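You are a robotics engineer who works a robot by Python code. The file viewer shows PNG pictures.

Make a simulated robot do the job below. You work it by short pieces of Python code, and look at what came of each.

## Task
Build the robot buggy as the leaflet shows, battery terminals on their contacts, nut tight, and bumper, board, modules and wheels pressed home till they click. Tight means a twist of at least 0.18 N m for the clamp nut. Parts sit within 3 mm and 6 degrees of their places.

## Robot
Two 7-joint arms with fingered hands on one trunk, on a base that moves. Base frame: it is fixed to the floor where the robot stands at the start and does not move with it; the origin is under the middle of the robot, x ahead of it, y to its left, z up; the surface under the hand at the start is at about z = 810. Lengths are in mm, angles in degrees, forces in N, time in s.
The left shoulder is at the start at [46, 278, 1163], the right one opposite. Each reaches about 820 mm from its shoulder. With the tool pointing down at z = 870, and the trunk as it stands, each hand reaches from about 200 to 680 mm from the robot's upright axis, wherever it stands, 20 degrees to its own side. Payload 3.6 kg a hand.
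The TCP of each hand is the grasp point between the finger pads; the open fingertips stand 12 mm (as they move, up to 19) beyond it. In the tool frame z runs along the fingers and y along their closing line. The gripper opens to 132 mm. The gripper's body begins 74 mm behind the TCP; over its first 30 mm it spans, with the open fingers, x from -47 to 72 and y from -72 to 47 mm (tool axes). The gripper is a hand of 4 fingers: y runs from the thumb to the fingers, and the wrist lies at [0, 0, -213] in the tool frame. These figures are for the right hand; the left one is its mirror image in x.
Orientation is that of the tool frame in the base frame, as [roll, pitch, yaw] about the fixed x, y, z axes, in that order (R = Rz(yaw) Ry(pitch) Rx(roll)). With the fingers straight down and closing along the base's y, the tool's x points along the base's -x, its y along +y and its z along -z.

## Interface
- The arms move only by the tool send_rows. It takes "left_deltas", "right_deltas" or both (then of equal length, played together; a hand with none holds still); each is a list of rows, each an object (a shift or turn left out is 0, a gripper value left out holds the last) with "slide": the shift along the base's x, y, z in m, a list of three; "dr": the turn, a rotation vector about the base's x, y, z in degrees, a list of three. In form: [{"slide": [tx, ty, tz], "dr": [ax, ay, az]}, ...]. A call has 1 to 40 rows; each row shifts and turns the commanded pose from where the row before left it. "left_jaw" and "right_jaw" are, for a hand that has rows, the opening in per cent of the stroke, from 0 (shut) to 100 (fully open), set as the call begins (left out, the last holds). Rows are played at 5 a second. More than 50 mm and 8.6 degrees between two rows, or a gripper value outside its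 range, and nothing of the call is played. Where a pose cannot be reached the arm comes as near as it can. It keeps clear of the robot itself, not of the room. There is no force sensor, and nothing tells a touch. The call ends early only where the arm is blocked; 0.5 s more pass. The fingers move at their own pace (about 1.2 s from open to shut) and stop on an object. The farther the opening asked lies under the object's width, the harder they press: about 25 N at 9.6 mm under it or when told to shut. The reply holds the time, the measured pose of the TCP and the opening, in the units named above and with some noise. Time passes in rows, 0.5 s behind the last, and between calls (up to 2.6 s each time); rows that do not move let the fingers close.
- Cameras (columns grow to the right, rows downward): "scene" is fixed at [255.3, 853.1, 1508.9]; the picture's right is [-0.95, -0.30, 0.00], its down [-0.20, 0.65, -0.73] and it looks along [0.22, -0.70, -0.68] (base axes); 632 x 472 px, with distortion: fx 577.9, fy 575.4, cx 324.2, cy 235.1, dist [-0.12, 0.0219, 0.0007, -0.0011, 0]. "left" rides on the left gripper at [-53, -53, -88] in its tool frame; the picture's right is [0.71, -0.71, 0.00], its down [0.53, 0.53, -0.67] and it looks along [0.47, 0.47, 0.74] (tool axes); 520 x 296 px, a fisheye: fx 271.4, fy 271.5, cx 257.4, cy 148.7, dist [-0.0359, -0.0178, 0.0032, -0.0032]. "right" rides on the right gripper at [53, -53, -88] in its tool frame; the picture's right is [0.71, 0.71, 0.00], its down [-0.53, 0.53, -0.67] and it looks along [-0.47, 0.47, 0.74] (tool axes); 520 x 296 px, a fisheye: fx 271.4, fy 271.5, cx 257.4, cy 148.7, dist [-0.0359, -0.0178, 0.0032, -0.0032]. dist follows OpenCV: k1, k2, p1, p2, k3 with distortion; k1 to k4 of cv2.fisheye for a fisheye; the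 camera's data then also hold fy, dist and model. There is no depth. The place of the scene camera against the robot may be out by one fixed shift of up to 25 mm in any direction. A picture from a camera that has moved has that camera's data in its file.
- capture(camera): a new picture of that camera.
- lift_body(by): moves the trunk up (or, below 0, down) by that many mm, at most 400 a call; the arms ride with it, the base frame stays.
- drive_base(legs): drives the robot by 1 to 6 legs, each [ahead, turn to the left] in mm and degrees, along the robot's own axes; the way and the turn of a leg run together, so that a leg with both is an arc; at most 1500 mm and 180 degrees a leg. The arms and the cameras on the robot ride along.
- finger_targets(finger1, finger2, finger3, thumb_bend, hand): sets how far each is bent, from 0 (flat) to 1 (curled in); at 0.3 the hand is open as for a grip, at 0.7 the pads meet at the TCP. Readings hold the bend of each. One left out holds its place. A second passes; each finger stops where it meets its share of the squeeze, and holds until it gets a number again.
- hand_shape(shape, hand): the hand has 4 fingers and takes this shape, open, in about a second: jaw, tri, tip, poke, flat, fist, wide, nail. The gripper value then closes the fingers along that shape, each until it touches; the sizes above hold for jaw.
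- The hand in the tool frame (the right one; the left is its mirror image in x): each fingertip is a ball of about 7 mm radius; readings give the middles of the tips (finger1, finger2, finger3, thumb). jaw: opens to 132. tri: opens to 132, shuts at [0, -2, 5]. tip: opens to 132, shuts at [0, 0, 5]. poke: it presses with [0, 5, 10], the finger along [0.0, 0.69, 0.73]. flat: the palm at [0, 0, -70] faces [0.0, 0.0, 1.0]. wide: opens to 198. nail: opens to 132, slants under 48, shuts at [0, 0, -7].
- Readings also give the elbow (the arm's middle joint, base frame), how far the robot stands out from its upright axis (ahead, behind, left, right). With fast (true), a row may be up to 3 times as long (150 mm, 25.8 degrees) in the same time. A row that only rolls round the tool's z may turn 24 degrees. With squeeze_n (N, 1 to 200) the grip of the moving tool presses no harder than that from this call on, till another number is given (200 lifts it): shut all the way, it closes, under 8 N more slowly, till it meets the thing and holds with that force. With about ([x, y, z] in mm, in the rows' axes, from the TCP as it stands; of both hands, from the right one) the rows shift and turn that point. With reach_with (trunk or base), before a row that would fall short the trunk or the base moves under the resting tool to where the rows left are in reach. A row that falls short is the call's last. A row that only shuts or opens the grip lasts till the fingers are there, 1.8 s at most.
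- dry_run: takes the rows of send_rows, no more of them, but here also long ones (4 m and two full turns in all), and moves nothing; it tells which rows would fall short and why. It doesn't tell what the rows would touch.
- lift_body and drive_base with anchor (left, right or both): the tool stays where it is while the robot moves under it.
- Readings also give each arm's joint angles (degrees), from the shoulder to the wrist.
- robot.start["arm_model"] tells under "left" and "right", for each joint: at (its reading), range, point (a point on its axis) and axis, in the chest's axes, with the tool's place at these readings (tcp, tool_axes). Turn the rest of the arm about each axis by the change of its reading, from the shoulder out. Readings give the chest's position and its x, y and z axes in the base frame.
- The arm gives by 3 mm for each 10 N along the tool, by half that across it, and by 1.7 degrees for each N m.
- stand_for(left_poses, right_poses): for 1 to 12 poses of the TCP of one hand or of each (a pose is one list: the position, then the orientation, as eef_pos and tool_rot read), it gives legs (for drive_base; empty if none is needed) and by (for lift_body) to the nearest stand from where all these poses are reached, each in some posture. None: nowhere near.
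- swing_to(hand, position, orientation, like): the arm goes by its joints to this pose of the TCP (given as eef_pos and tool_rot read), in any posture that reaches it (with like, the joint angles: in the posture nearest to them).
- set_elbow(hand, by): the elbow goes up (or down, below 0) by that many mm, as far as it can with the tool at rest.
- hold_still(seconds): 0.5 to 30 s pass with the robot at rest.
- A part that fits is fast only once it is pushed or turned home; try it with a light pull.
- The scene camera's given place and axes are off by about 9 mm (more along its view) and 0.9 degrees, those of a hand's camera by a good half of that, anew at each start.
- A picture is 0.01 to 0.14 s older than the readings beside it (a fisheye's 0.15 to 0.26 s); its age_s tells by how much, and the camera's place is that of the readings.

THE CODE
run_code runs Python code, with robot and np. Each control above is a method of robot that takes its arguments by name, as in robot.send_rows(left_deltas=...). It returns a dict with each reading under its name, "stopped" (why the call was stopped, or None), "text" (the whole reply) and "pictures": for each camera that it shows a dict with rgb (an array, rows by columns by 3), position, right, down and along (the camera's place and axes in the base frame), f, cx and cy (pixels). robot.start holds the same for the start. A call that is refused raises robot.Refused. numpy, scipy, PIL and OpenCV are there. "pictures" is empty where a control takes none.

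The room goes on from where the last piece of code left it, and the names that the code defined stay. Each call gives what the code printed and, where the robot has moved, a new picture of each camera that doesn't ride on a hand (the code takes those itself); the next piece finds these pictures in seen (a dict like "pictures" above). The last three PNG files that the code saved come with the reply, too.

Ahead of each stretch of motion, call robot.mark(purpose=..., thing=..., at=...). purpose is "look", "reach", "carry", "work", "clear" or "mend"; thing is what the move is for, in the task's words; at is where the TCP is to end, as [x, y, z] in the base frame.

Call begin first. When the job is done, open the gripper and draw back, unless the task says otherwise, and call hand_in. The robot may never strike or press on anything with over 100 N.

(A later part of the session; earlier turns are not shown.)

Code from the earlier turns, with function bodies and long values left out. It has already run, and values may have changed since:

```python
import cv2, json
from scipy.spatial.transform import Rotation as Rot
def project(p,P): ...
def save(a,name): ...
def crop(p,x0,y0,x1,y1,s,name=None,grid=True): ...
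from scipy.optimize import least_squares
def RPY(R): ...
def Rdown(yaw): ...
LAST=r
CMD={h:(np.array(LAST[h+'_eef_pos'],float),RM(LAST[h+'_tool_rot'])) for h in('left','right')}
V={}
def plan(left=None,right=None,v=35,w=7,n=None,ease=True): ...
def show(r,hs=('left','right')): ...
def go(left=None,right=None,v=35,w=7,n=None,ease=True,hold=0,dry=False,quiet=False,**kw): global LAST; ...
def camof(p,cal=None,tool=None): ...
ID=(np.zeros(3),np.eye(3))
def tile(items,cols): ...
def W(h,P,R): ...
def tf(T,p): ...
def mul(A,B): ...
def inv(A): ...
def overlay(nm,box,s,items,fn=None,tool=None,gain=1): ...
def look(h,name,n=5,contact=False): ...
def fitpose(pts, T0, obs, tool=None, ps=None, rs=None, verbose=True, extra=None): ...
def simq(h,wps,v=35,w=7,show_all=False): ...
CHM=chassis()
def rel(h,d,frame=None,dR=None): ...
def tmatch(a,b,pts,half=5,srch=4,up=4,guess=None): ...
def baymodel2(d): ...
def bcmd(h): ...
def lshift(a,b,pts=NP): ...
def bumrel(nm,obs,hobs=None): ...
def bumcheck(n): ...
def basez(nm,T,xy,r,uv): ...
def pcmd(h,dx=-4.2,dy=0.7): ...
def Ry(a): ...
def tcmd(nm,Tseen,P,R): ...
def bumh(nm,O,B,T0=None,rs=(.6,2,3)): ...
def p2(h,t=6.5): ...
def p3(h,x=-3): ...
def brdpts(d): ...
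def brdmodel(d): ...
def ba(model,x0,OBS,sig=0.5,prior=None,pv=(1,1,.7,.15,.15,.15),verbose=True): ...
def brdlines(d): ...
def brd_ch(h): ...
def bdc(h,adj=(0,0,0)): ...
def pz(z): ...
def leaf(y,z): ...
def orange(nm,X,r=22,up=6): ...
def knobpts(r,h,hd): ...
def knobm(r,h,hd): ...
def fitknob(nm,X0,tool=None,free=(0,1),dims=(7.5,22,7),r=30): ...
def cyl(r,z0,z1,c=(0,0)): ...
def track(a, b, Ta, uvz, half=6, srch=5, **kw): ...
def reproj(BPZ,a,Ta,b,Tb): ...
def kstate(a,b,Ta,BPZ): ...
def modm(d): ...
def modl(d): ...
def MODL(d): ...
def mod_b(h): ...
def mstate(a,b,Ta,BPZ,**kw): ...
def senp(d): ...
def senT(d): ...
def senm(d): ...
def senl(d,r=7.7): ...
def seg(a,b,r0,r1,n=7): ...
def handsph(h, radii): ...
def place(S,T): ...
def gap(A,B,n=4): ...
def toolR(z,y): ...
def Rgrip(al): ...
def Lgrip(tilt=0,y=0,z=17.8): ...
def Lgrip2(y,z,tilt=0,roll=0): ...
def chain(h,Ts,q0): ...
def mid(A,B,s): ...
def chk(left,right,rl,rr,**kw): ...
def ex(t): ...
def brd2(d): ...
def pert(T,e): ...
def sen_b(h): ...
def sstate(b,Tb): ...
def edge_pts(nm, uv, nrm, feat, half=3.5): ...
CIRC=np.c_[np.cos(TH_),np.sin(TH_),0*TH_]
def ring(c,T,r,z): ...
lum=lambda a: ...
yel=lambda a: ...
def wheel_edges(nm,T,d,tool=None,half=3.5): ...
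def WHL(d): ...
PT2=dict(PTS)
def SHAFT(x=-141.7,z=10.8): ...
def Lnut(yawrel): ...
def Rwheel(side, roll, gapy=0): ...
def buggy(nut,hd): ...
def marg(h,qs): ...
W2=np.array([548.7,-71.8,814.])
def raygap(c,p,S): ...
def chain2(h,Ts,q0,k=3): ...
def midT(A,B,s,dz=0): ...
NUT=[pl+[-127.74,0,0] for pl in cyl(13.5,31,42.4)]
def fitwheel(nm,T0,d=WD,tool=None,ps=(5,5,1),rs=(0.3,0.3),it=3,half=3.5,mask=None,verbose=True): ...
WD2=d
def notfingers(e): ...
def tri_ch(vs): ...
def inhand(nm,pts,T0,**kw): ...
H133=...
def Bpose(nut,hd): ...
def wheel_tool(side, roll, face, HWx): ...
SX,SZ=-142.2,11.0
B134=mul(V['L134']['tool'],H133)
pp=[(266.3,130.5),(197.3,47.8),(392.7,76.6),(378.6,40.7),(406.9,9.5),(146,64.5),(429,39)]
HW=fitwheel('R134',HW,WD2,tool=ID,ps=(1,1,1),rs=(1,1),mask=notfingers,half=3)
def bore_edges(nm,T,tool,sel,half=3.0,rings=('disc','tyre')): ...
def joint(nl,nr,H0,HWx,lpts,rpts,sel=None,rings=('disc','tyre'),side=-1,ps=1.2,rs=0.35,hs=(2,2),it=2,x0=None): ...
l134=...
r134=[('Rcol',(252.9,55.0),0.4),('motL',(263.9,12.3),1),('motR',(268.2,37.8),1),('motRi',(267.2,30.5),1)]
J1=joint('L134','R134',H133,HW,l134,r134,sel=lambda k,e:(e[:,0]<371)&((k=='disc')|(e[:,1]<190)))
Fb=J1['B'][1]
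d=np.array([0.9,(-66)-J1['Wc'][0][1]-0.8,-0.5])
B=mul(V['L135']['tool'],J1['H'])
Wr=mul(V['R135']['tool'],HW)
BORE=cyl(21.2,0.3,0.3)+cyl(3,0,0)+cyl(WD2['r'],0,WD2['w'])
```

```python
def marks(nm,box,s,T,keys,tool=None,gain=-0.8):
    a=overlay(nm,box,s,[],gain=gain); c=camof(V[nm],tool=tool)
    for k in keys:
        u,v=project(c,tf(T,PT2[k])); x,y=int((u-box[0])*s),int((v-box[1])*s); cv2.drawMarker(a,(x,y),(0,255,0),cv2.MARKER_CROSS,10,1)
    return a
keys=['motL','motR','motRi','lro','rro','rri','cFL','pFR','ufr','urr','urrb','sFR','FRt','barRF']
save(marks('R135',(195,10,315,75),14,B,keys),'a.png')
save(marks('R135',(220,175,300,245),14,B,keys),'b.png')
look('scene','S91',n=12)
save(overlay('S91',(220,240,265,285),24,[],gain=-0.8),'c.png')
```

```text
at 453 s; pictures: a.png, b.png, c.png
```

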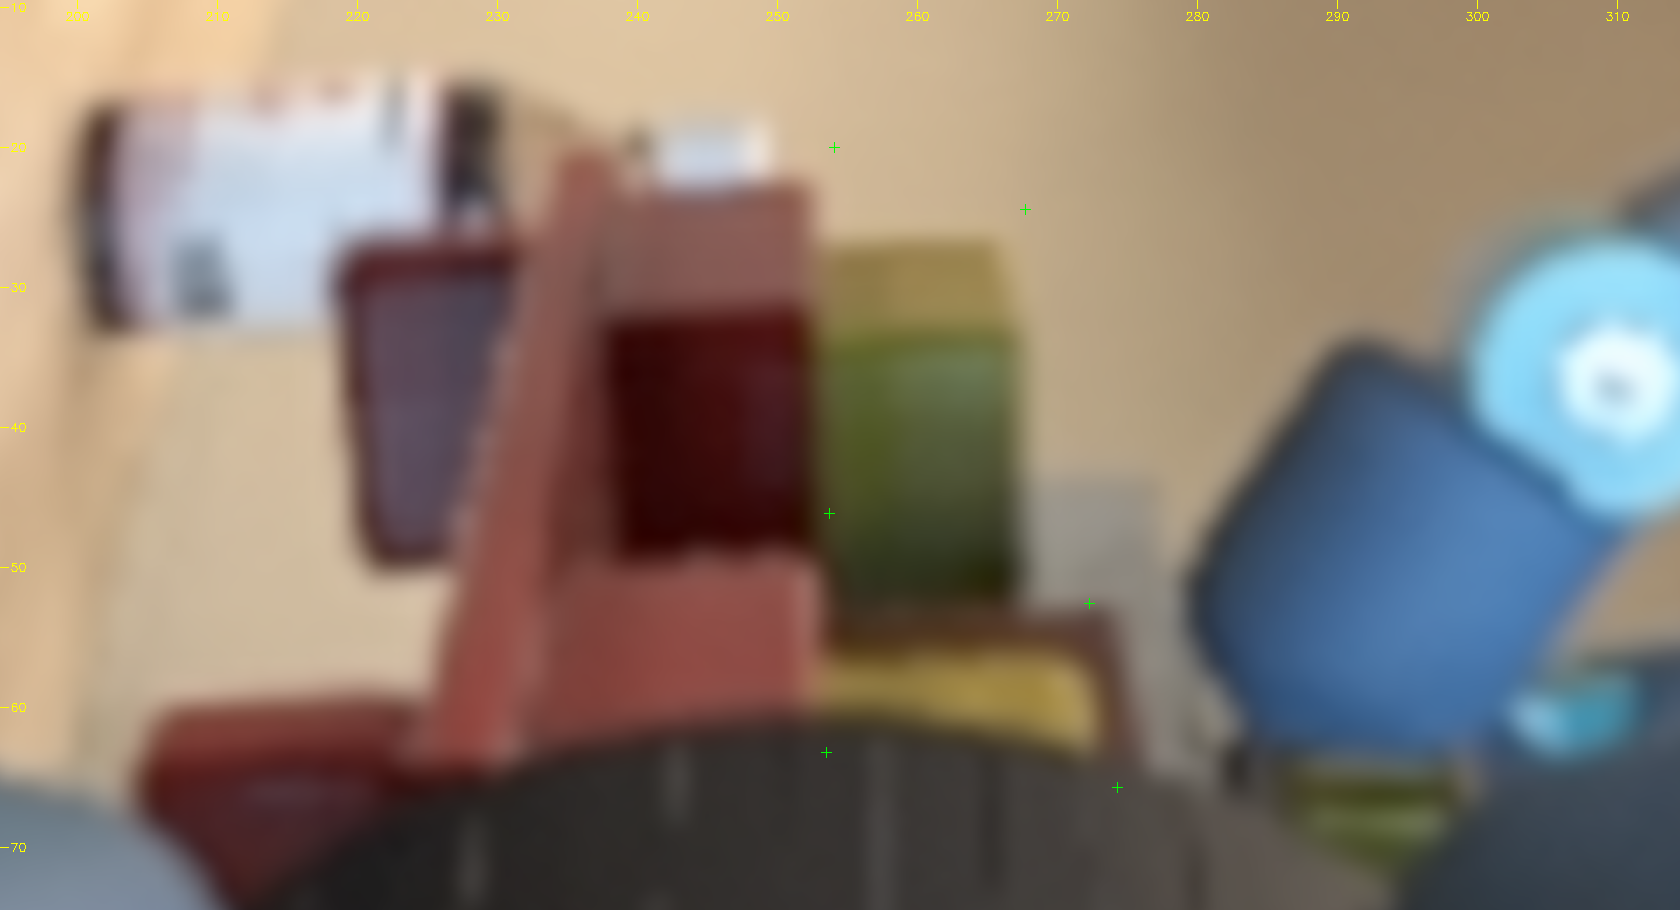

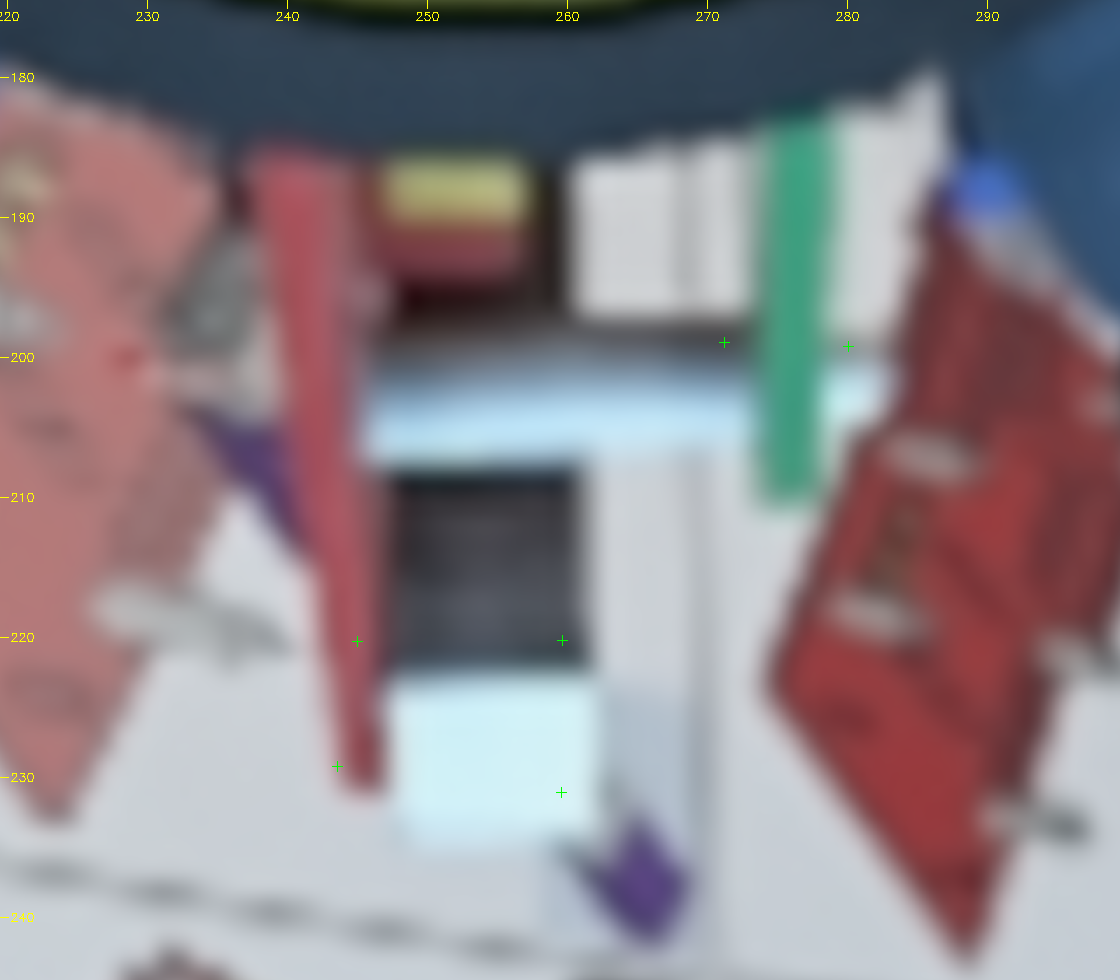

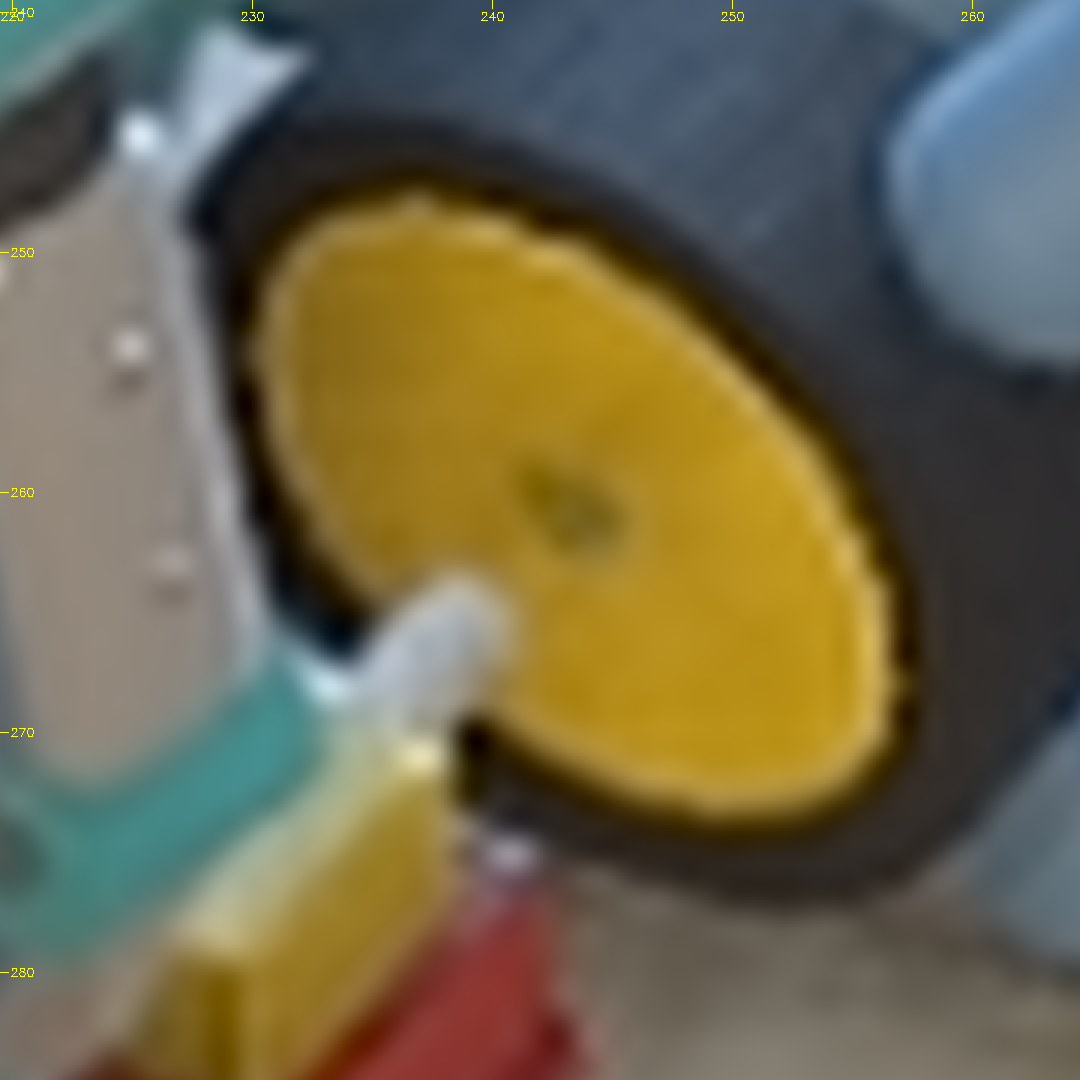

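```python
m=tmatch('L134','L135',[uv for k,uv,s in l134],half=6,srch=3); print((m[:,:2]-np.array([uv for k,uv,s in l134])).round(1).tolist())
l135=[(k,tuple(m[i,:2]),s) for i,(k,uv,s) in enumerate(l134)]+[('barRF',(345,142.7),0.7)]
r135=[('motL',(266.3,26.5),0.8),('motRi',(272.4,56.2),0.8),('urr',(261.6,222.4),1.2),('urrb',(247.2,223),1.2),('ufr',(262,234),1.2),('pFR',(246.5,231.6),1.2)]
J2=joint('L135','R135',J1['H'],HW,l135,r135,sel=lambda k,e:(e[:,0]>345)&(e[:,1]>149)&(e[:,1]<198)&((k=='disc')|(e[:,1]<168)),x0=np.r_[np.zeros(6),-1.5,1.5,0,0,0,0],ps=1.5,rs=0.5)
cl=camof(V['L135']); Wt=mul(J2['TR'],HW); print('bore px',project(cl,Wt[0]))
cs=camof(V['S91']); print('scene bore',project(cs,Wt[0]),'shaft',project(cs,tf(J2['B'],np.array([[SX,-52,SZ],[SX,-58,SZ],[SX,J2['Wc'][0][1],SZ]]))))
save(overlay('L135',(295,120,405,230),9,[(Wt,BORE),(J2['B'],SHAFT(SX,SZ)+[np.array([[SX,-40,SZ],[SX,-75,SZ]])])],gain=-0.7),'a.png')
```

```text
[[-0.0, -0.0], [0.0, 0.0], [-0.0, 0.0], [0.0, -0.1], [0.1, 0.1], [0.0, 0.2], [-0.1, 0.1], [0.0, 0.2], [-0.0, 0.2], [-0.0, -0.0], [-0.0, 0.1]]
x [ 0.12  0.08  0.02  0.41  0.28 -0.33 -1.18  1.09 -0.01  0.35  0.23  0.13]
[('stud2', [0.1, 1.5]), ('barLF', [-0.1, -0.2]), ('RRt', [0.1, 0.3]), ('Ltip', [0.7, -1.2]), ('fin1', [-0.1, 0.3]), ('fin1b', [0.8, 0.3]), ('fin6', [-1.3, -1.2]), ('fin6b', [0.3, 0.3]), ('sock', [0.5, 0.0]), ('Lcol', [0.7, -0.8]), ('FRt', [-0.9, -0.7]), ('barRF', [-0.9, -0.4]), ('motL', [0.5, 0.4]), ('motRi', [-0.3, 0.0]), ('urr', [0.2, 0.2]), ('urrb', [-0.0, -0.1]), ('ufr', [-0.1, -0.8]), ('pFR', [-0.6, 0.0])]
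edge n [16, 5] rms 0.48
bore centre in chassis [-142.35  -67.04   10.62] off axis [-0.15 -0.38] +- [0.47 0.63 0.63] axis tilt deg [ 0.57 -1.  ] chassis [ -0.17  -0.67 -10.2 ]
bore px [333.74 169.55]
scene bore [244.16 260.6 ] shaft [[237.4  267.51]
 [240.07 264.64]
 [244.04 260.36]]
at 453 s; pictures: a.png
```

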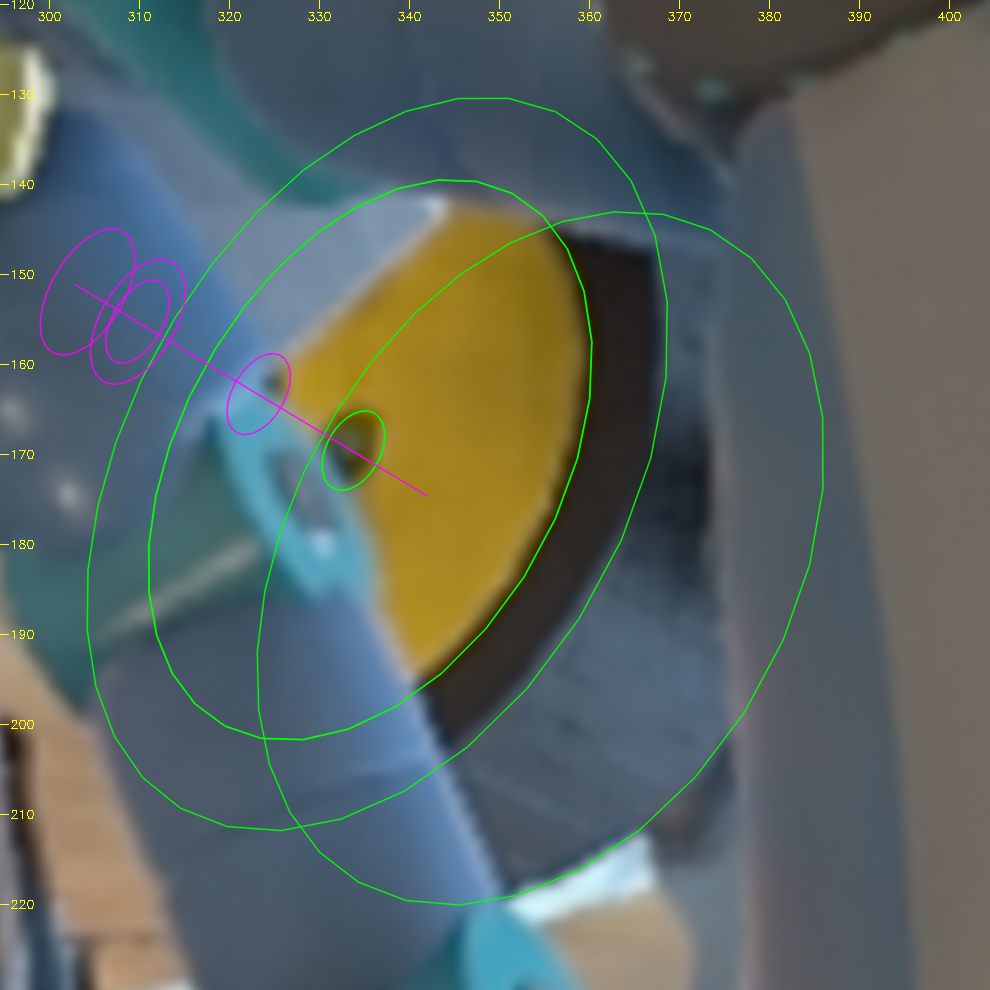

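```python
Fb=J2['B'][1]
robot.mark(purpose='work',thing='first wheel: slide on the shaft and press home',at=rel('right',[0,20,0],Fb)[0].tolist())
go(right=[rel('right',[0.1,15,0.3],Fb)],n=6,hold=2); show(LAST,['left'])
look('left','L136',contact=True); look('right','R136',contact=True); look('scene','S92')
def shifts(a,b,pts): 
    m=tmatch(a,b,[uv for k,uv,s in pts],half=6,srch=5); print([(k,(m[i,:2]-uv).round(1).tolist()) for i,(k,uv,s) in enumerate(pts)]); return [(k,tuple(m[i,:2]),s) for i,(k,uv,s) in enumerate(pts) if m[i,2]>0.8]
l136=shifts('L135','L136',l135)
print(tmatch('R135','R136',[(253,128),(204,137),(304,137),(253,174),(253,99)],half=7,srch=4).round(1).tolist())
save(tile([overlay('L136',(295,120,405,230),8,[],gain=-0.7),overlay('S92',(210,235,275,300),13.5,[],gain=-0.8)[:880,:880]],2) if 0 else overlay('L136',(295,120,405,230),8,[],gain=-0.7),'a.png')
save(overlay('S92',(210,235,275,300),14,[],gain=-0.8),'c.png')
save(marks('R136',(195,10,315,75),14,B,[]),'b.png')
```

```text
right: pos [523.1 363.7 953.7] err [1.98 1.71 1.11] rot err [ 0.08 -0.11  0.22] open 51.3 bend [0.55, 0.55, 0.56, 0.54] q [26.2, 35.4, -43.0, 111.5, 99.5, -17.8, -9.9]
left: pos [548.9 429.3 986.8] err [-0.09 -0.49  2.42] rot err [0.07 0.2  0.24] open 22.6 bend [0.64, 0.65, 0.65, 0.63] q [89.3, 33.6, -69.5, 93.0, -91.8, 90.5, 49.0]
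[('stud2', [-0.1, 0.1]), ('barLF', [0.1, 0.3]), ('RRt', [0.3, -0.2]), ('Ltip', [0.2, 0.0]), ('fin1', [0.3, -0.1]), ('fin1b', [0.2, 0.0]), ('fin6', [0.2, -0.2]), ('fin6b', [0.4, 0.0]), ('sock', [0.3, -0.3]), ('Lcol', [0.4, 0.1]), ('FRt', [0.6, -0.2]), ('barRF', [-0.7, -1.1])]
[[253.0, 128.0, 1.0], [204.0, 136.9, 1.0], [304.0, 137.0, 1.0], [252.8, 174.0, 1.0], [253.9, 99.0, 1.0]]
at 455 s; pictures: scene, a.png, c.png, b.png
```

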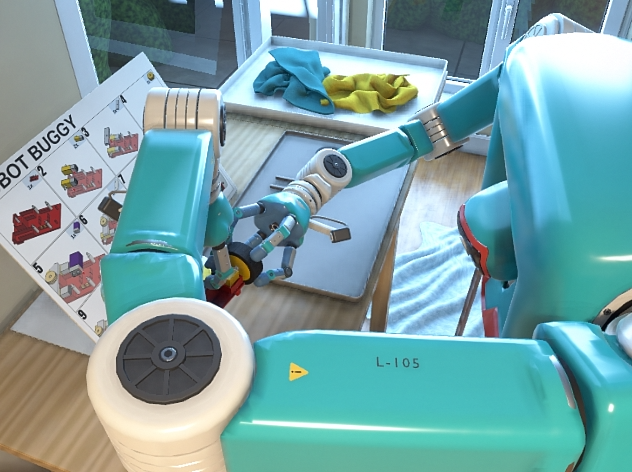

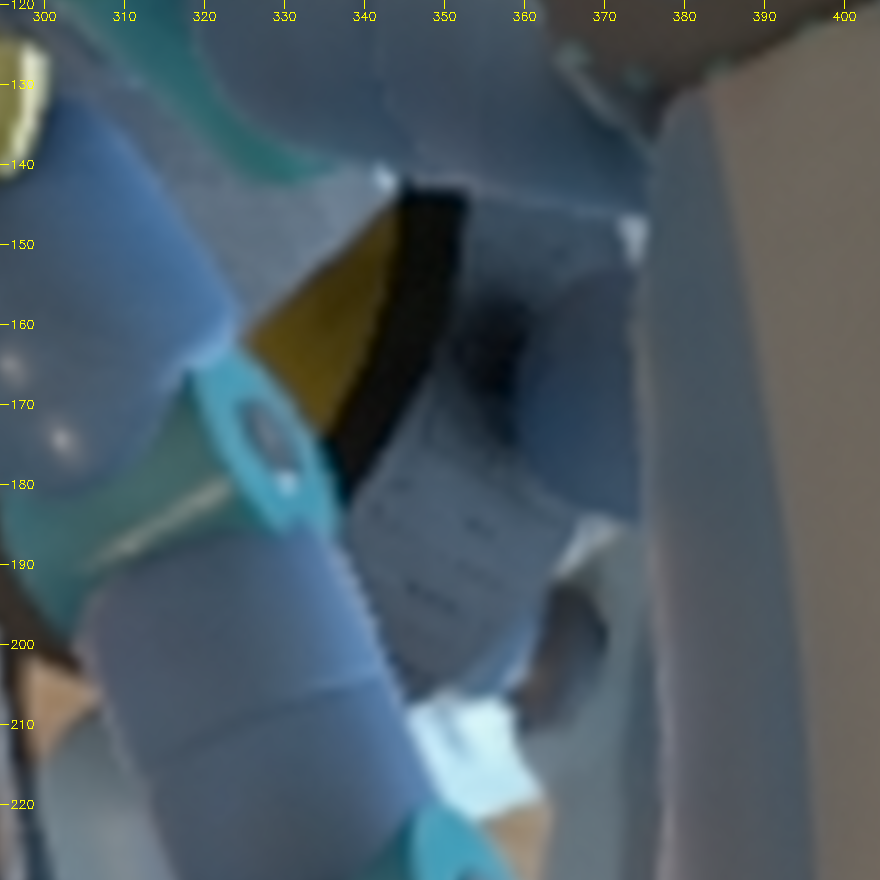

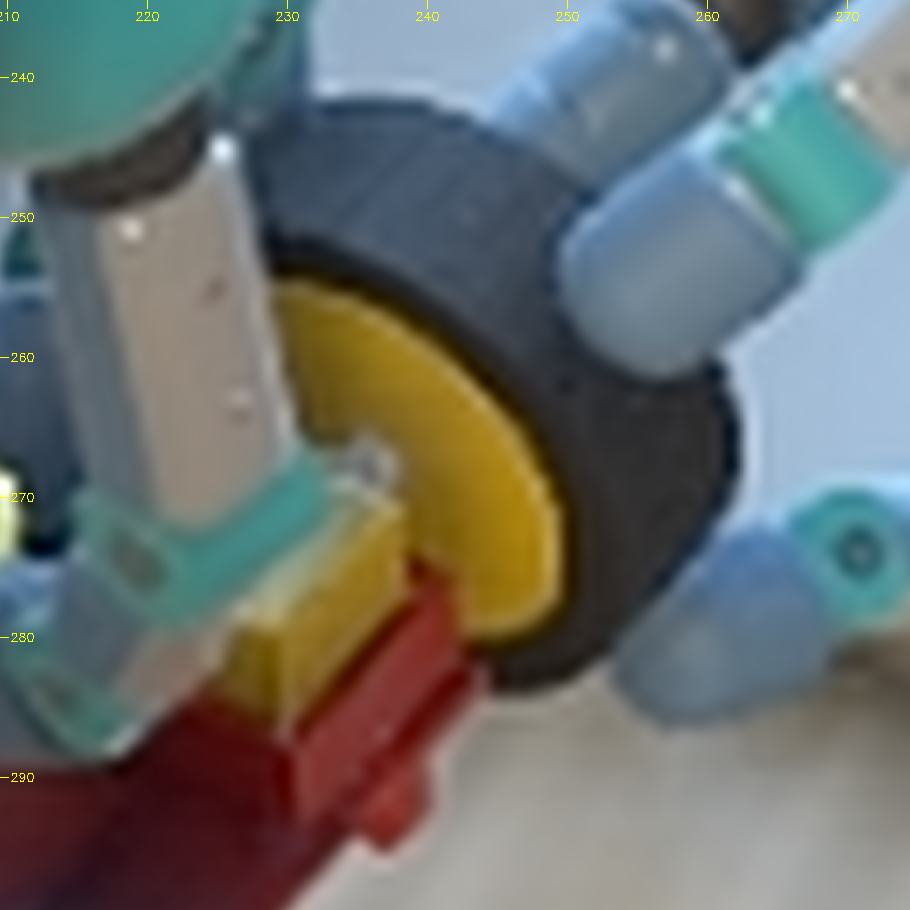

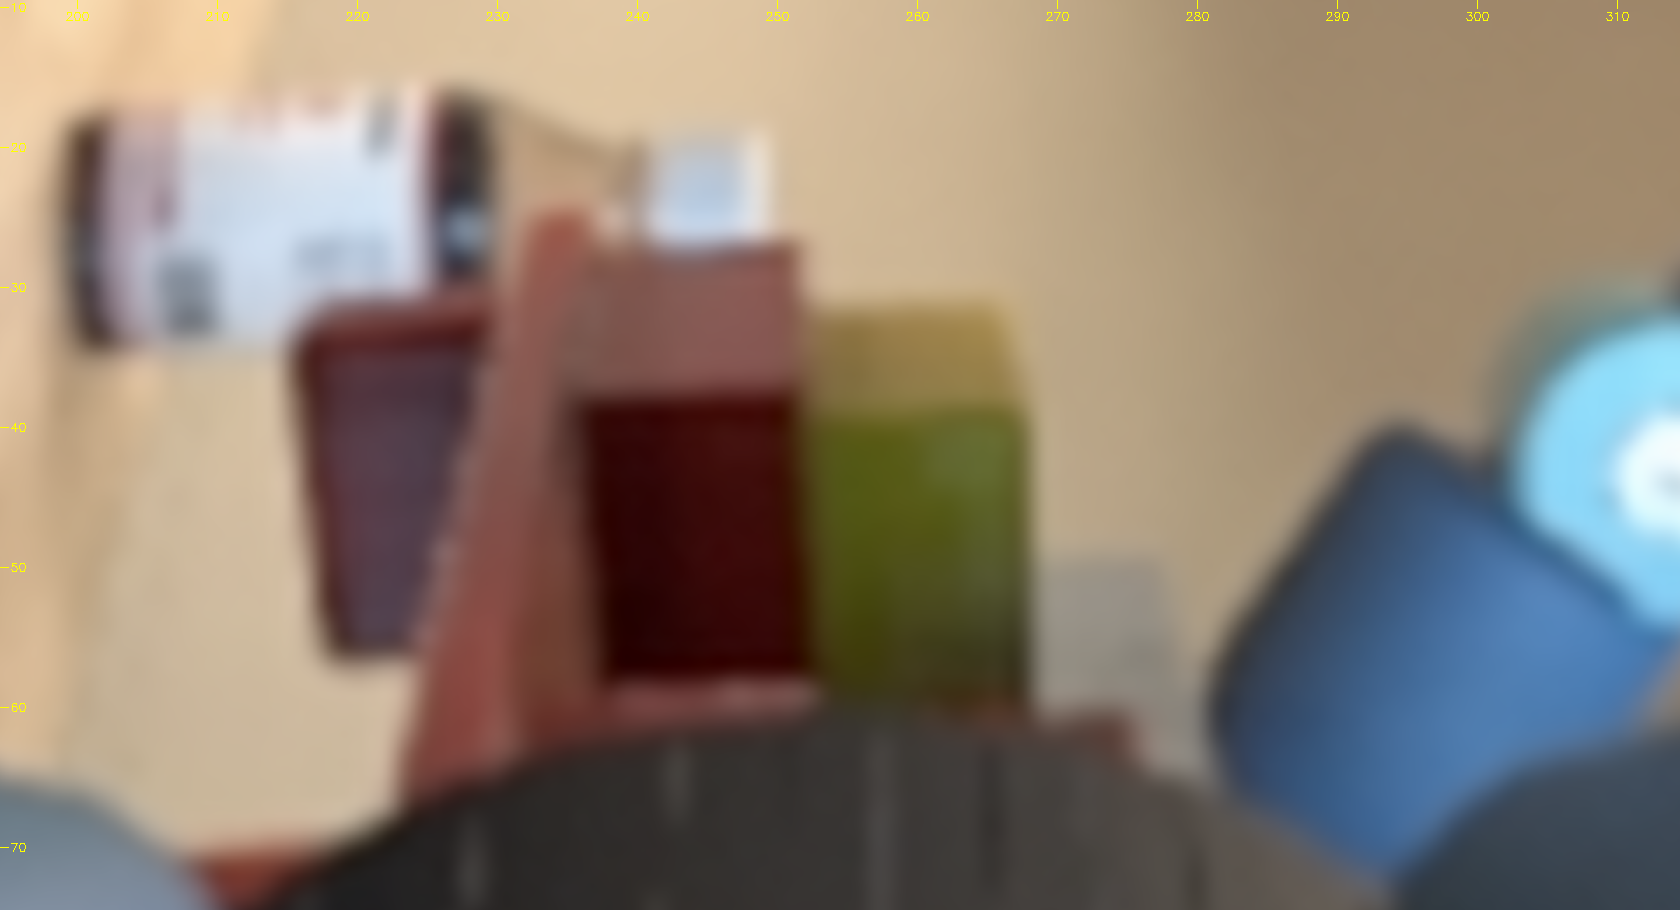

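```python
def wpose(side,face): return (np.array([SX,side*face,SZ]),toolR([0,side,0],[0,0,1]))
def facefit(nm,H,side,f0,sel,rings=('disc','tyre'),tool=ID):
    c=camof(V[nm],tool=tool); fc=f0
    for i in range(3):
        E=bore_edges(nm,mul(H,wpose(side,fc)),tool,sel,3 if i==0 else 2,rings)
        def f(x):
            T=mul(H,wpose(side,x[0])); return np.concatenate([((project(c,tf(T,CIRC*a+[0,0,z]))-e)*n).sum(1)[ok] for a,z,ok,e,n in E])
        s=least_squares(f,[fc],loss='soft_l1',f_scale=0.5); fc=s.x[0]
    print(nm,'face',round(fc,2),'n',[int(o[2].sum()) for o in E],'rms',np.sqrt(np.mean(s.fun**2)).round(2)); return fc
def refit(nm,pts,T0): return fitpose(PT2,T0,[(nm,k,uv,s or 0.7) for k,uv,s in pts],tool=ID,ps=(3,3,3),rs=(3,3,3),verbose=False)
def dH(Ha,Hb): D=mul(inv(Ha),Hb); n=np.array([-127.74,0,38.]); return (tf(D,n)-n).round(2),np.degrees(Rot.from_matrix(D[1]).as_rotvec()).round(2)
Hs135=refit('L135',l135[:-1],J2['H']); Hs136=refit('L136',[q for q in l136 if q[0]!='barRF'],J2['H']); print(dH(Hs135,Hs136))
cor=mul(inv(Hs135),J2['H']); H136=mul(Hs136,cor)
facefit('L135',J2['H'],-1,67,lambda k,e:(e[:,0]>345)&(e[:,1]>149)&(e[:,1]<198)&((k=='disc')|(e[:,1]<168)))
selR=lambda k,e:(e[:,0]>333)&(e[:,1]>147)&(e[:,1]<172)
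f136=facefit('L136',H136,-1,51,selR)
save(overlay('L136',(295,120,405,230),8,[(mul(H136,wpose(-1,f136)),BORE)],tool=ID,gain=-0.7),'a.png')
```

```text
(array([ 0.02, -0.03,  0.  ]), array([-0.05, -0.26,  0.15]))
L135 face 66.85 n [17, 6] rms 0.59
L136 face 51.58 n [8, 6] rms 0.29
at 455 s; pictures: a.png
```

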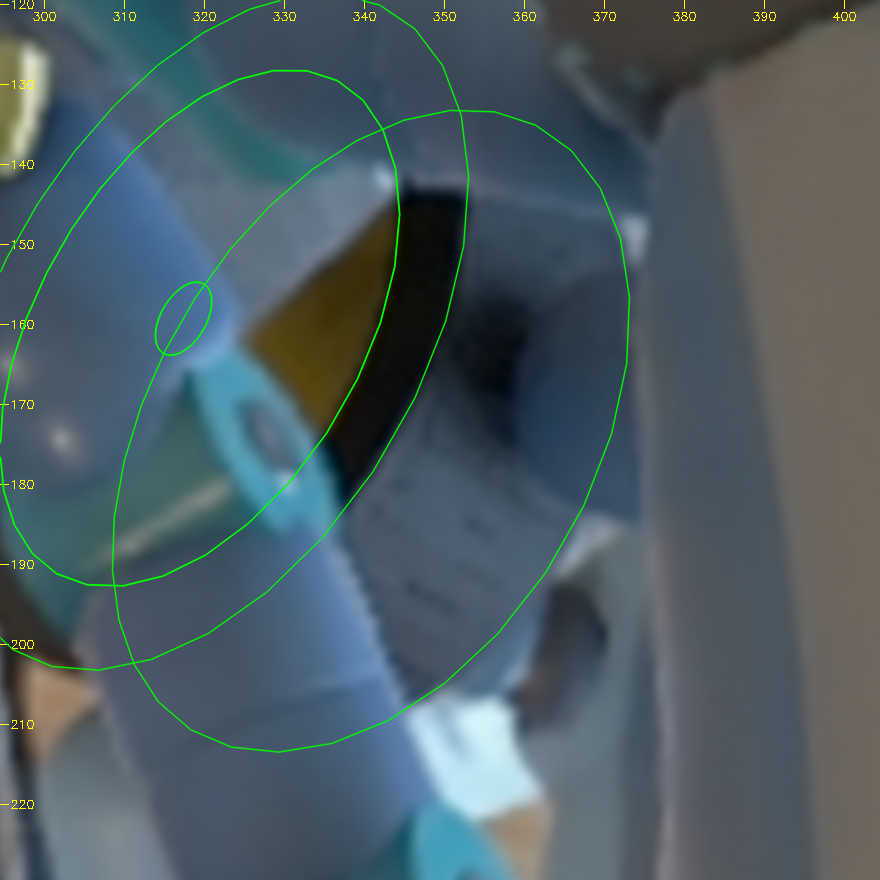

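```python
R0c=(CMD['right'][0].copy(),CMD['right'][1].copy()); eL0=np.array(LAST['left_eef_pos']); eR0=np.array(LAST['right_eef_pos'])-R0c[0]
def Rat(d): return (R0c[0]+Fb@np.array(d,float),R0c[1])
def forces():
    dl=Fb.T@(np.array(LAST['left_eef_pos'])-eL0); dr=Fb.T@(np.array(LAST['right_eef_pos'])-CMD['right'][0]-eR0)
    print('left gives',dl.round(1),'-> N',(dl/[0.15,0.15,0.3]).round(0),'| right gives',dr.round(1),'-> N',(-dr/[0.15,0.3,0.15]).round(0),'open',LAST['left_opening'],LAST['right_opening'])
go(right=[Rat([0,4,0]),Rat([0.7,11.8,2.4])],n=6,hold=2,quiet=True); forces()
look('left','L137',contact=True); look('right','R137',contact=True); look('scene','S93')
lk=[q for q in l136 if q[0]!='barRF']
l137=shifts('L136','L137',lk); H137=mul(refit('L137',l137,H136),cor); print(dH(H136,H137))
f137=facefit('L137',H137,-1,47.5,lambda k,e:(e[:,0]>330)&(e[:,1]>149)&(e[:,1]<169))
print(tmatch('R135','R137',[(253,128),(204,137),(304,137),(253,174)],half=7,srch=5).round(1).tolist())
save(overlay('L137',(295,120,405,230),8,[(mul(H137,wpose(-1,f137)),BORE)],tool=ID,gain=-0.7),'a.png')
save(overlay('S93',(210,235,275,300),14,[],gain=-0.8),'c.png')
```

```text
left gives [0.6 2.8 0.8] -> N [ 4. 19.  3.] | right gives [-1.  -0.8 -2.9] -> N [ 6.  3. 19.] open 22.2 51.5
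[('stud2', [-0.3, -0.4]), ('barLF', [-1.7, -1.5]), ('RRt', [-1.0, -0.2]), ('Ltip', [-2.3, -1.0]), ('fin1', [0.4, 0.4]), ('fin1b', [-0.8, -0.4]), ('fin6', [0.3, 0.7]), ('fin6b', [-0.7, -0.1]), ('sock', [-0.3, -0.2]), ('Lcol', [-2.1, -0.8]), ('FRt', [-1.3, 0.5])]
(array([0.15, 0.52, 0.29]), array([ 1.12,  0.3 , -0.58]))
L137 face 46.5 n [3, 5] rms 0.33
[[252.0, 129.0, 1.0], [203.1, 137.4, 1.0], [303.8, 138.9, 1.0], [253.7, 176.0, 1.0]]
at 457 s; pictures: scene, a.png, c.png
```

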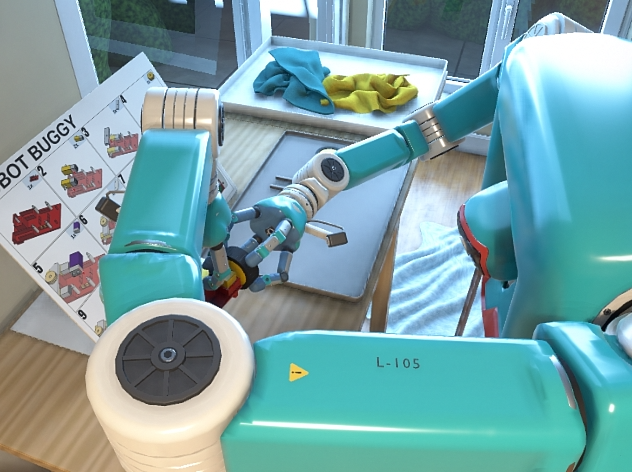

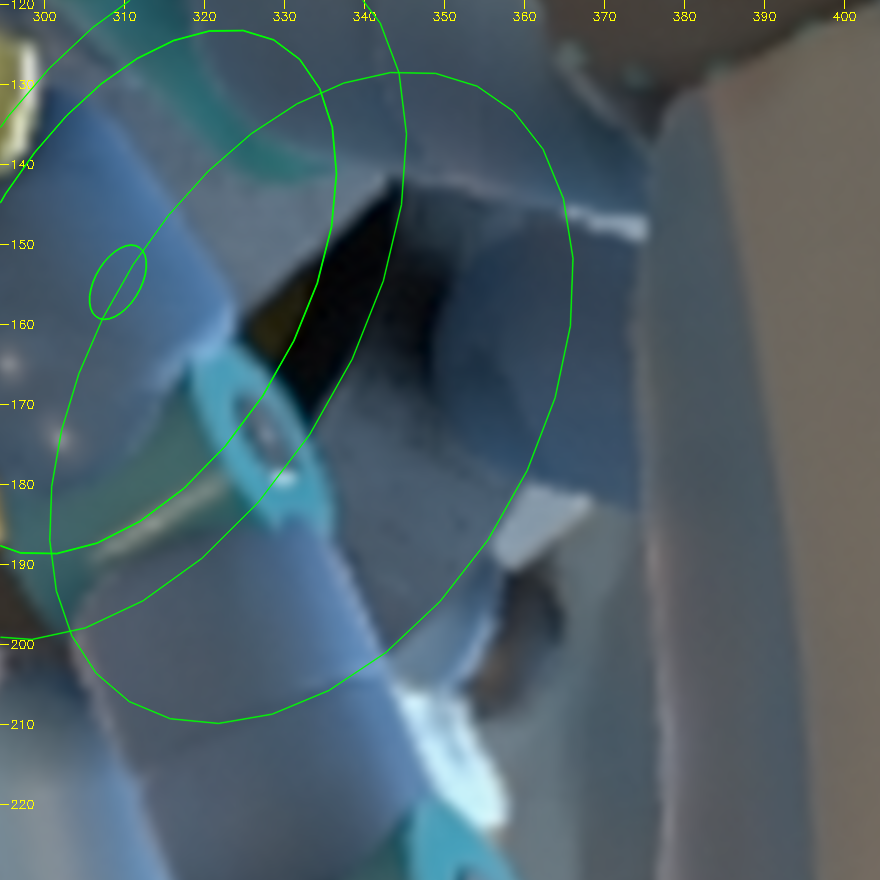

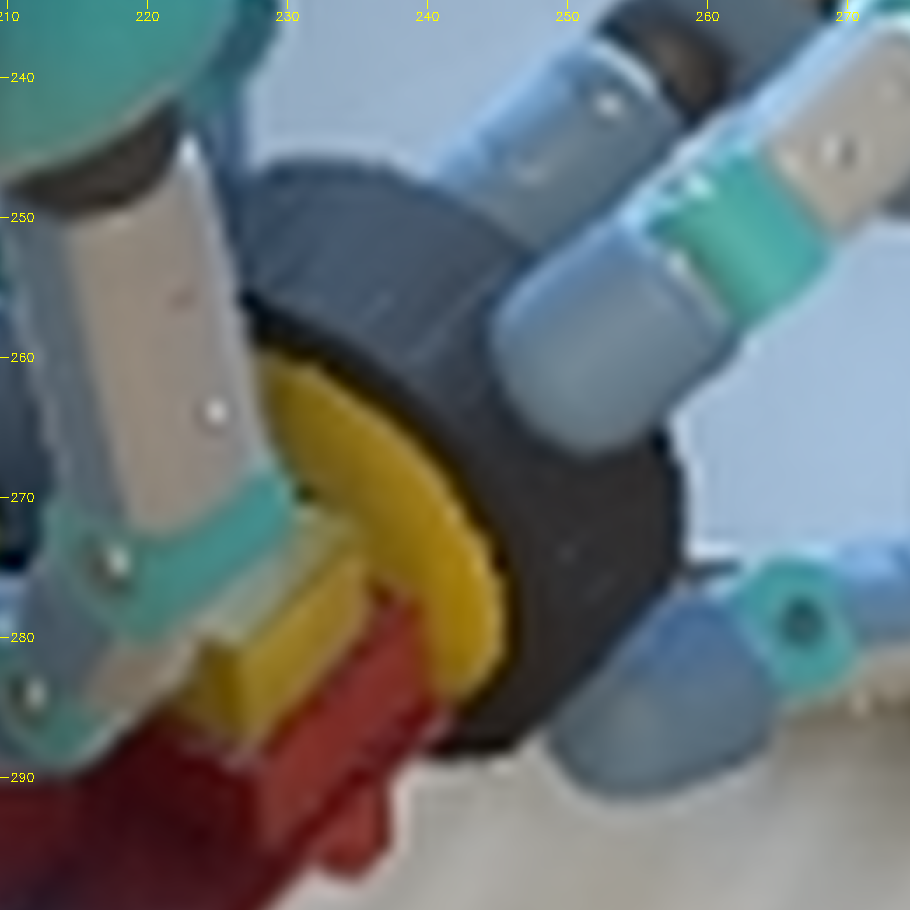

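```python
robot.mark(purpose='work',thing='first wheel: light pull to check the click',at=Rat([-0.3,1.6,-1])[0].tolist())
go(right=[Rat([0,5.1,0]),Rat([-0.3,1.4,-1.0])],n=5,hold=2,quiet=True); forces()
look('left','L138',contact=True); look('right','R138',contact=True); look('scene','S94')
l138=shifts('L136','L138',lk); H138=mul(refit('L138',l138,H136),cor); print(dH(H136,H138))
f138=facefit('L138',H138,-1,48,lambda k,e:(e[:,0]>330)&(e[:,1]>149)&(e[:,1]<169))
print(tmatch('R135','R138',[(253,128),(204,137),(304,137),(253,174)],half=7,srch=5).round(1).tolist())
save(overlay('L138',(295,120,405,230),8,[(mul(H138,wpose(-1,f138)),BORE)],tool=ID,gain=-0.7),'a.png')
save(tile([overlay(n,(210,235,275,300),9,[],gain=-0.8) for n in('S92','S93','S94')],3),'c.png')
```

```text
left gives [-0.3 -3.7 -0. ] -> N [ -2. -25.  -0.] | right gives [0.1 1.2 0.3] -> N [-1. -4. -2.] open 22.2 51.5
[('stud2', [1.0, 0.1]), ('barLF', [-0.5, 1.2]), ('RRt', [-0.5, -0.6]), ('Ltip', [-0.2, 1.9]), ('fin1', [-0.3, -0.8]), ('fin1b', [-0.4, -1.5]), ('fin6', [-1.0, -1.0]), ('fin6b', [-0.9, -1.6]), ('sock', [-0.7, -0.4]), ('Lcol', [0.1, 1.5]), ('FRt', [-1.5, -1.8])]
(array([ 0.01, -0.35,  0.05]), array([0.31, 0.46, 0.52]))
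L138 face 46.32 n [3, 4] rms 0.33
[[253.2, 131.3, 1.0], [203.3, 140.3, 1.0], [304.5, 140.2, 1.0], [254.1, 177.7, 1.0]]
at 459 s; pictures: scene, a.png, c.png
```

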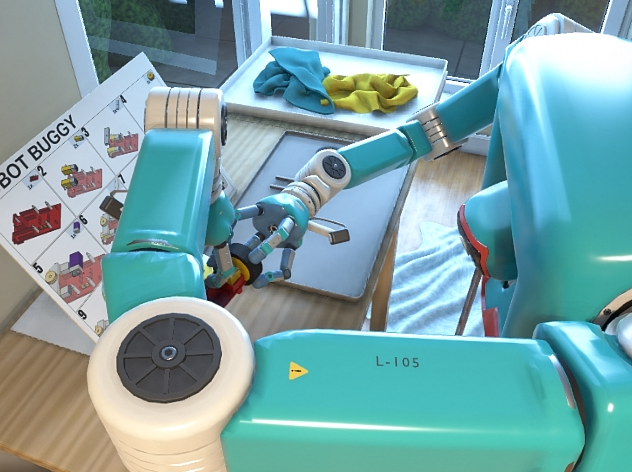

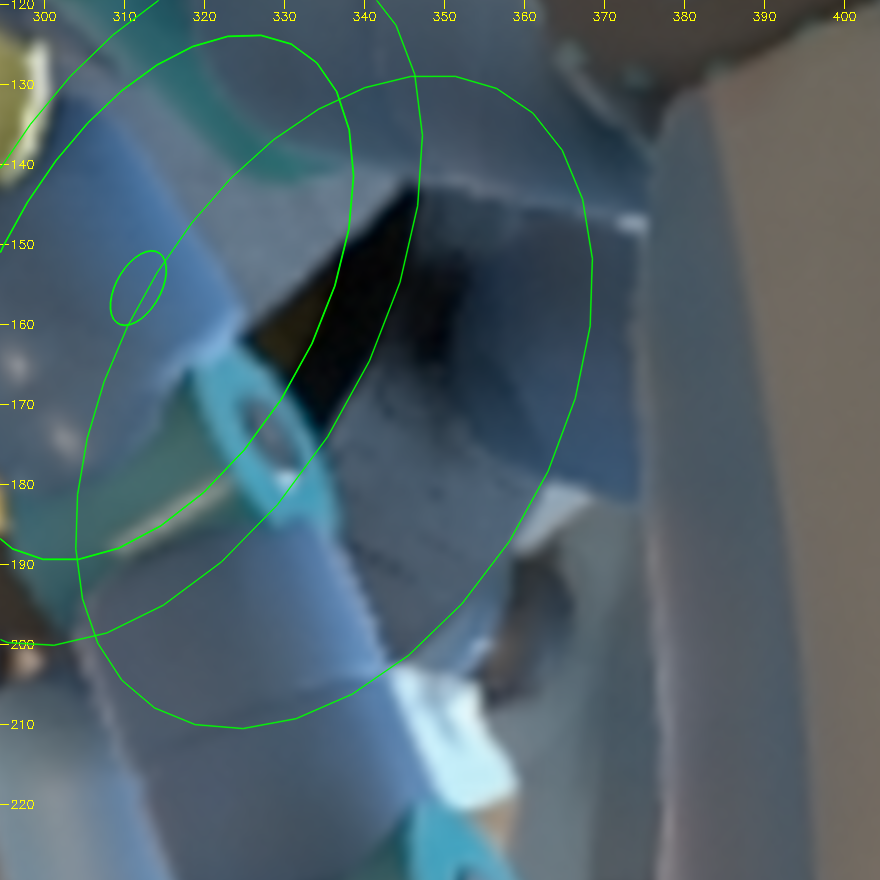

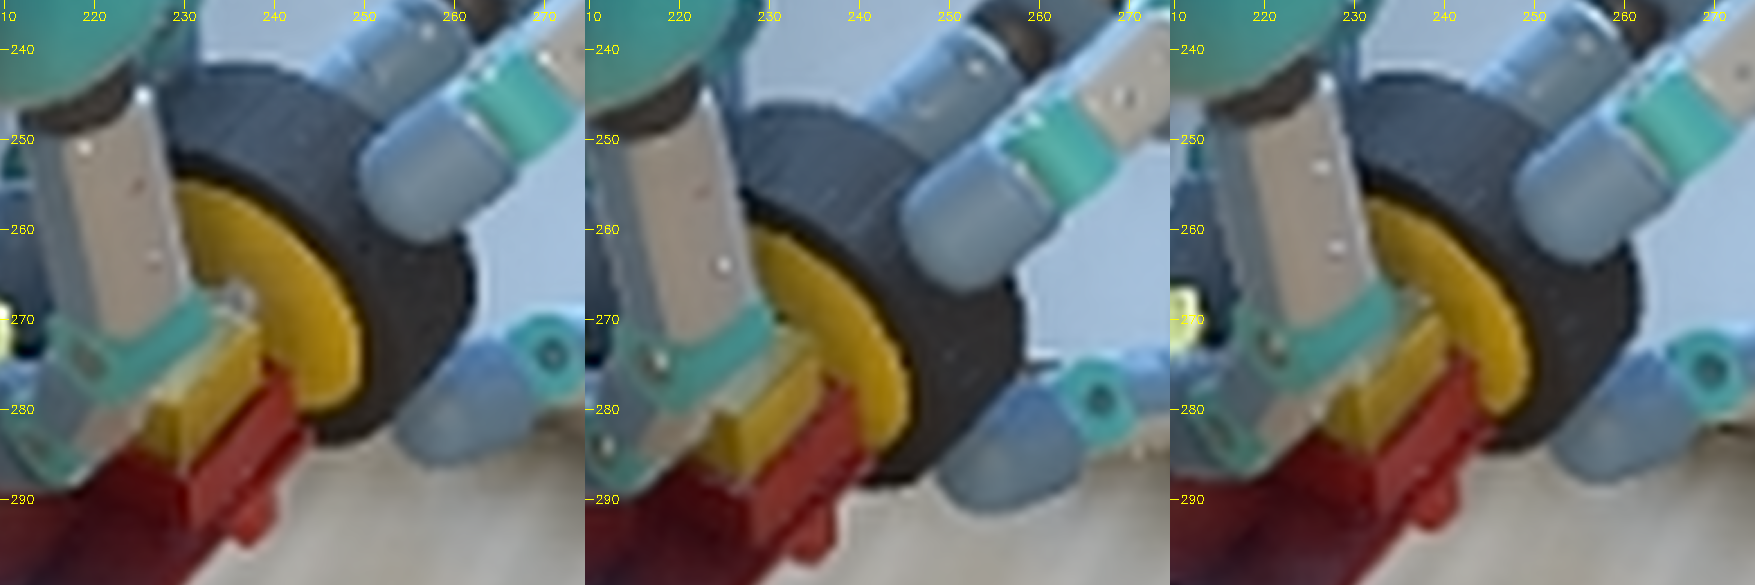

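```python
def bugsph(wl=False,wr=True):
    g=[[x,y,8,14] for x in np.linspace(-148,2,11) for y in(-34,0,34)]+[[-50,y,42,16] for y in(-20,0,20)]
    th=np.linspace(0,2*np.pi,12,endpoint=False)
    for s_,on in((1,wl),(-1,wr)):
        if on: g+=[[SX+19*np.cos(t),s_*56,SZ+19*np.sin(t),11] for t in th]+[[SX,s_*62,SZ,8]]
        else: g+=[[SX,s_*52,SZ,6]]
    return {'bug':np.array(g,float)}
def chkb(Lw,Rw,H,rr,S,held=False,**kw):
    _,po=plan(left=Lw,right=Rw,**kw); N=len(next(iter(po.values()))[0]); o=[]
    for i in range(N):
        T={h:((po[h][0][i],po[h][1][i]) if h in po else CMD[h]) for h in('left','right')}
        A=place(S,mul(T['left'],H)); Bh=place(handsph('right',rr),T['right']); b=A['bug']
        o.append((gap(A,Bh,1)[0][0],round(((679.5-0.016*(b[:,1]-280)+0.575*(b[:,2]-812)-b[:,0])*0.867-b[:,3]).min())))
    print('buggy-hand, buggy-leaflet',o)
Hc=H138
B2=Bpose((548,430,985),-170); L2=W('left',*mul(B2,inv(Hc)))
def Lh(hd,nut=(548,430,985)): return W('left',*mul(Bpose(nut,hd),inv(Hc)))
Rp2=Rdown(-35); Rh2=W('right',W2+[0,0,18.5+40],Rp2)
Ra=Rat([0,4.8,0]); Rb=Rat([0,-35,0])
sv=CMD['right']; CMD['right']=Ra
Rw=[Rb,midT(Rb,Rh2,0.3,10),midT(Rb,Rh2,0.7,25),Rh2]
Lw=[Lh(-10.5),Lh(-50),Lh(-110),Lh(-170)]
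rows,po=plan(left=Lw,right=Rw,v=32,w=7); print(len(rows['left']))
chkb(Lw,Rw,Hc,[43]*4,bugsph(),v=32,w=7); o=chk(Lw,Rw,[17]*4,[43]*4,v=32,w=7)
simq('right',Rw,32,7); simq('left',Lw,32,7)
CMD['right']=sv
```

```text
25
buggy-hand, buggy-leaflet [(9.1, 50), (19.9, 50), (39.7, 52), (55.5, 55), (58.4, 60), (56.6, 67), (50.9, 75), (49.0, 84), (54.6, 95), (67.6, 107), (86.2, 119), (103.5, 131), (120.2, 129), (134.8, 129), (153.5, 129), (175.6, 129), (197.8, 131), (222.6, 132), (248.3, 133), (276.6, 134), (307.1, 136), (337.3, 138), (368.2, 141), (389.9, 143), (394.3, 144)]
rows 25 min gap (29.9, 'f3', 'f2') lowest L 970 lowest R 860
right end q [ 38.  85. -46. 111.  85. -79. -11.] worst 0.0 min [ 21.  36. -46. 111.  85. -79. -15.] max [ 38.  85. -35. 121. 107. -19.  -2.] elbow [ 324. -247. 1142.]
left end q [  88.   29.  -68.   82.  -86.   97. -118.] worst 0.0 min [  87.   29.  -70.   82.  -92.   89. -118.] max [ 89.  34. -67.  92. -86.  97.  45.] elbow [ 401.  670. 1171.]
at 459 s; pictures: none, as the robot has not moved
```

```python
Rb=Rat([0,-50,0])
robot.mark(purpose='clear',thing='first wheel',at=Rb[0].tolist())
go(right=[Ra],n=2,hold=1,right_jaw=58,quiet=True); print(LAST['right_opening'])
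if LAST['right_opening']>66:
    go(right=[Rb],v=22,hold=1)
show(LAST,['left'])
look('left','L139'); look('right','R139'); look('scene','S95')
save(tile([crop(V['L139'],0,0,520,296,3,grid=False),crop(V['R139'],0,0,520,296,3,grid=False)],1),'b.png')
save(overlay('R139',(190,0,320,215),8,[],gain=-0.65),'a.png')
```

```text
76.5
right: pos [512.5 312.9 954.4] err [0.24 0.12 1.66] rot err [ 0.01 -0.1   0.29] open 75.9 bend [0.47, 0.47, 0.47, 0.46] q [18.2, 39.5, -35.2, 116.3, 106.5, -23.7, -16.7]
left: pos [547.9 428.8 986.8] err [-1.09 -0.99  2.42] rot err [0.17 0.17 0.24] open 23.3 bend [0.65, 0.65, 0.65, 0.63] q [89.3, 33.6, -69.5, 93.0, -91.8, 90.5, 48.9]
at 462 s; pictures: scene, b.png, a.png
```

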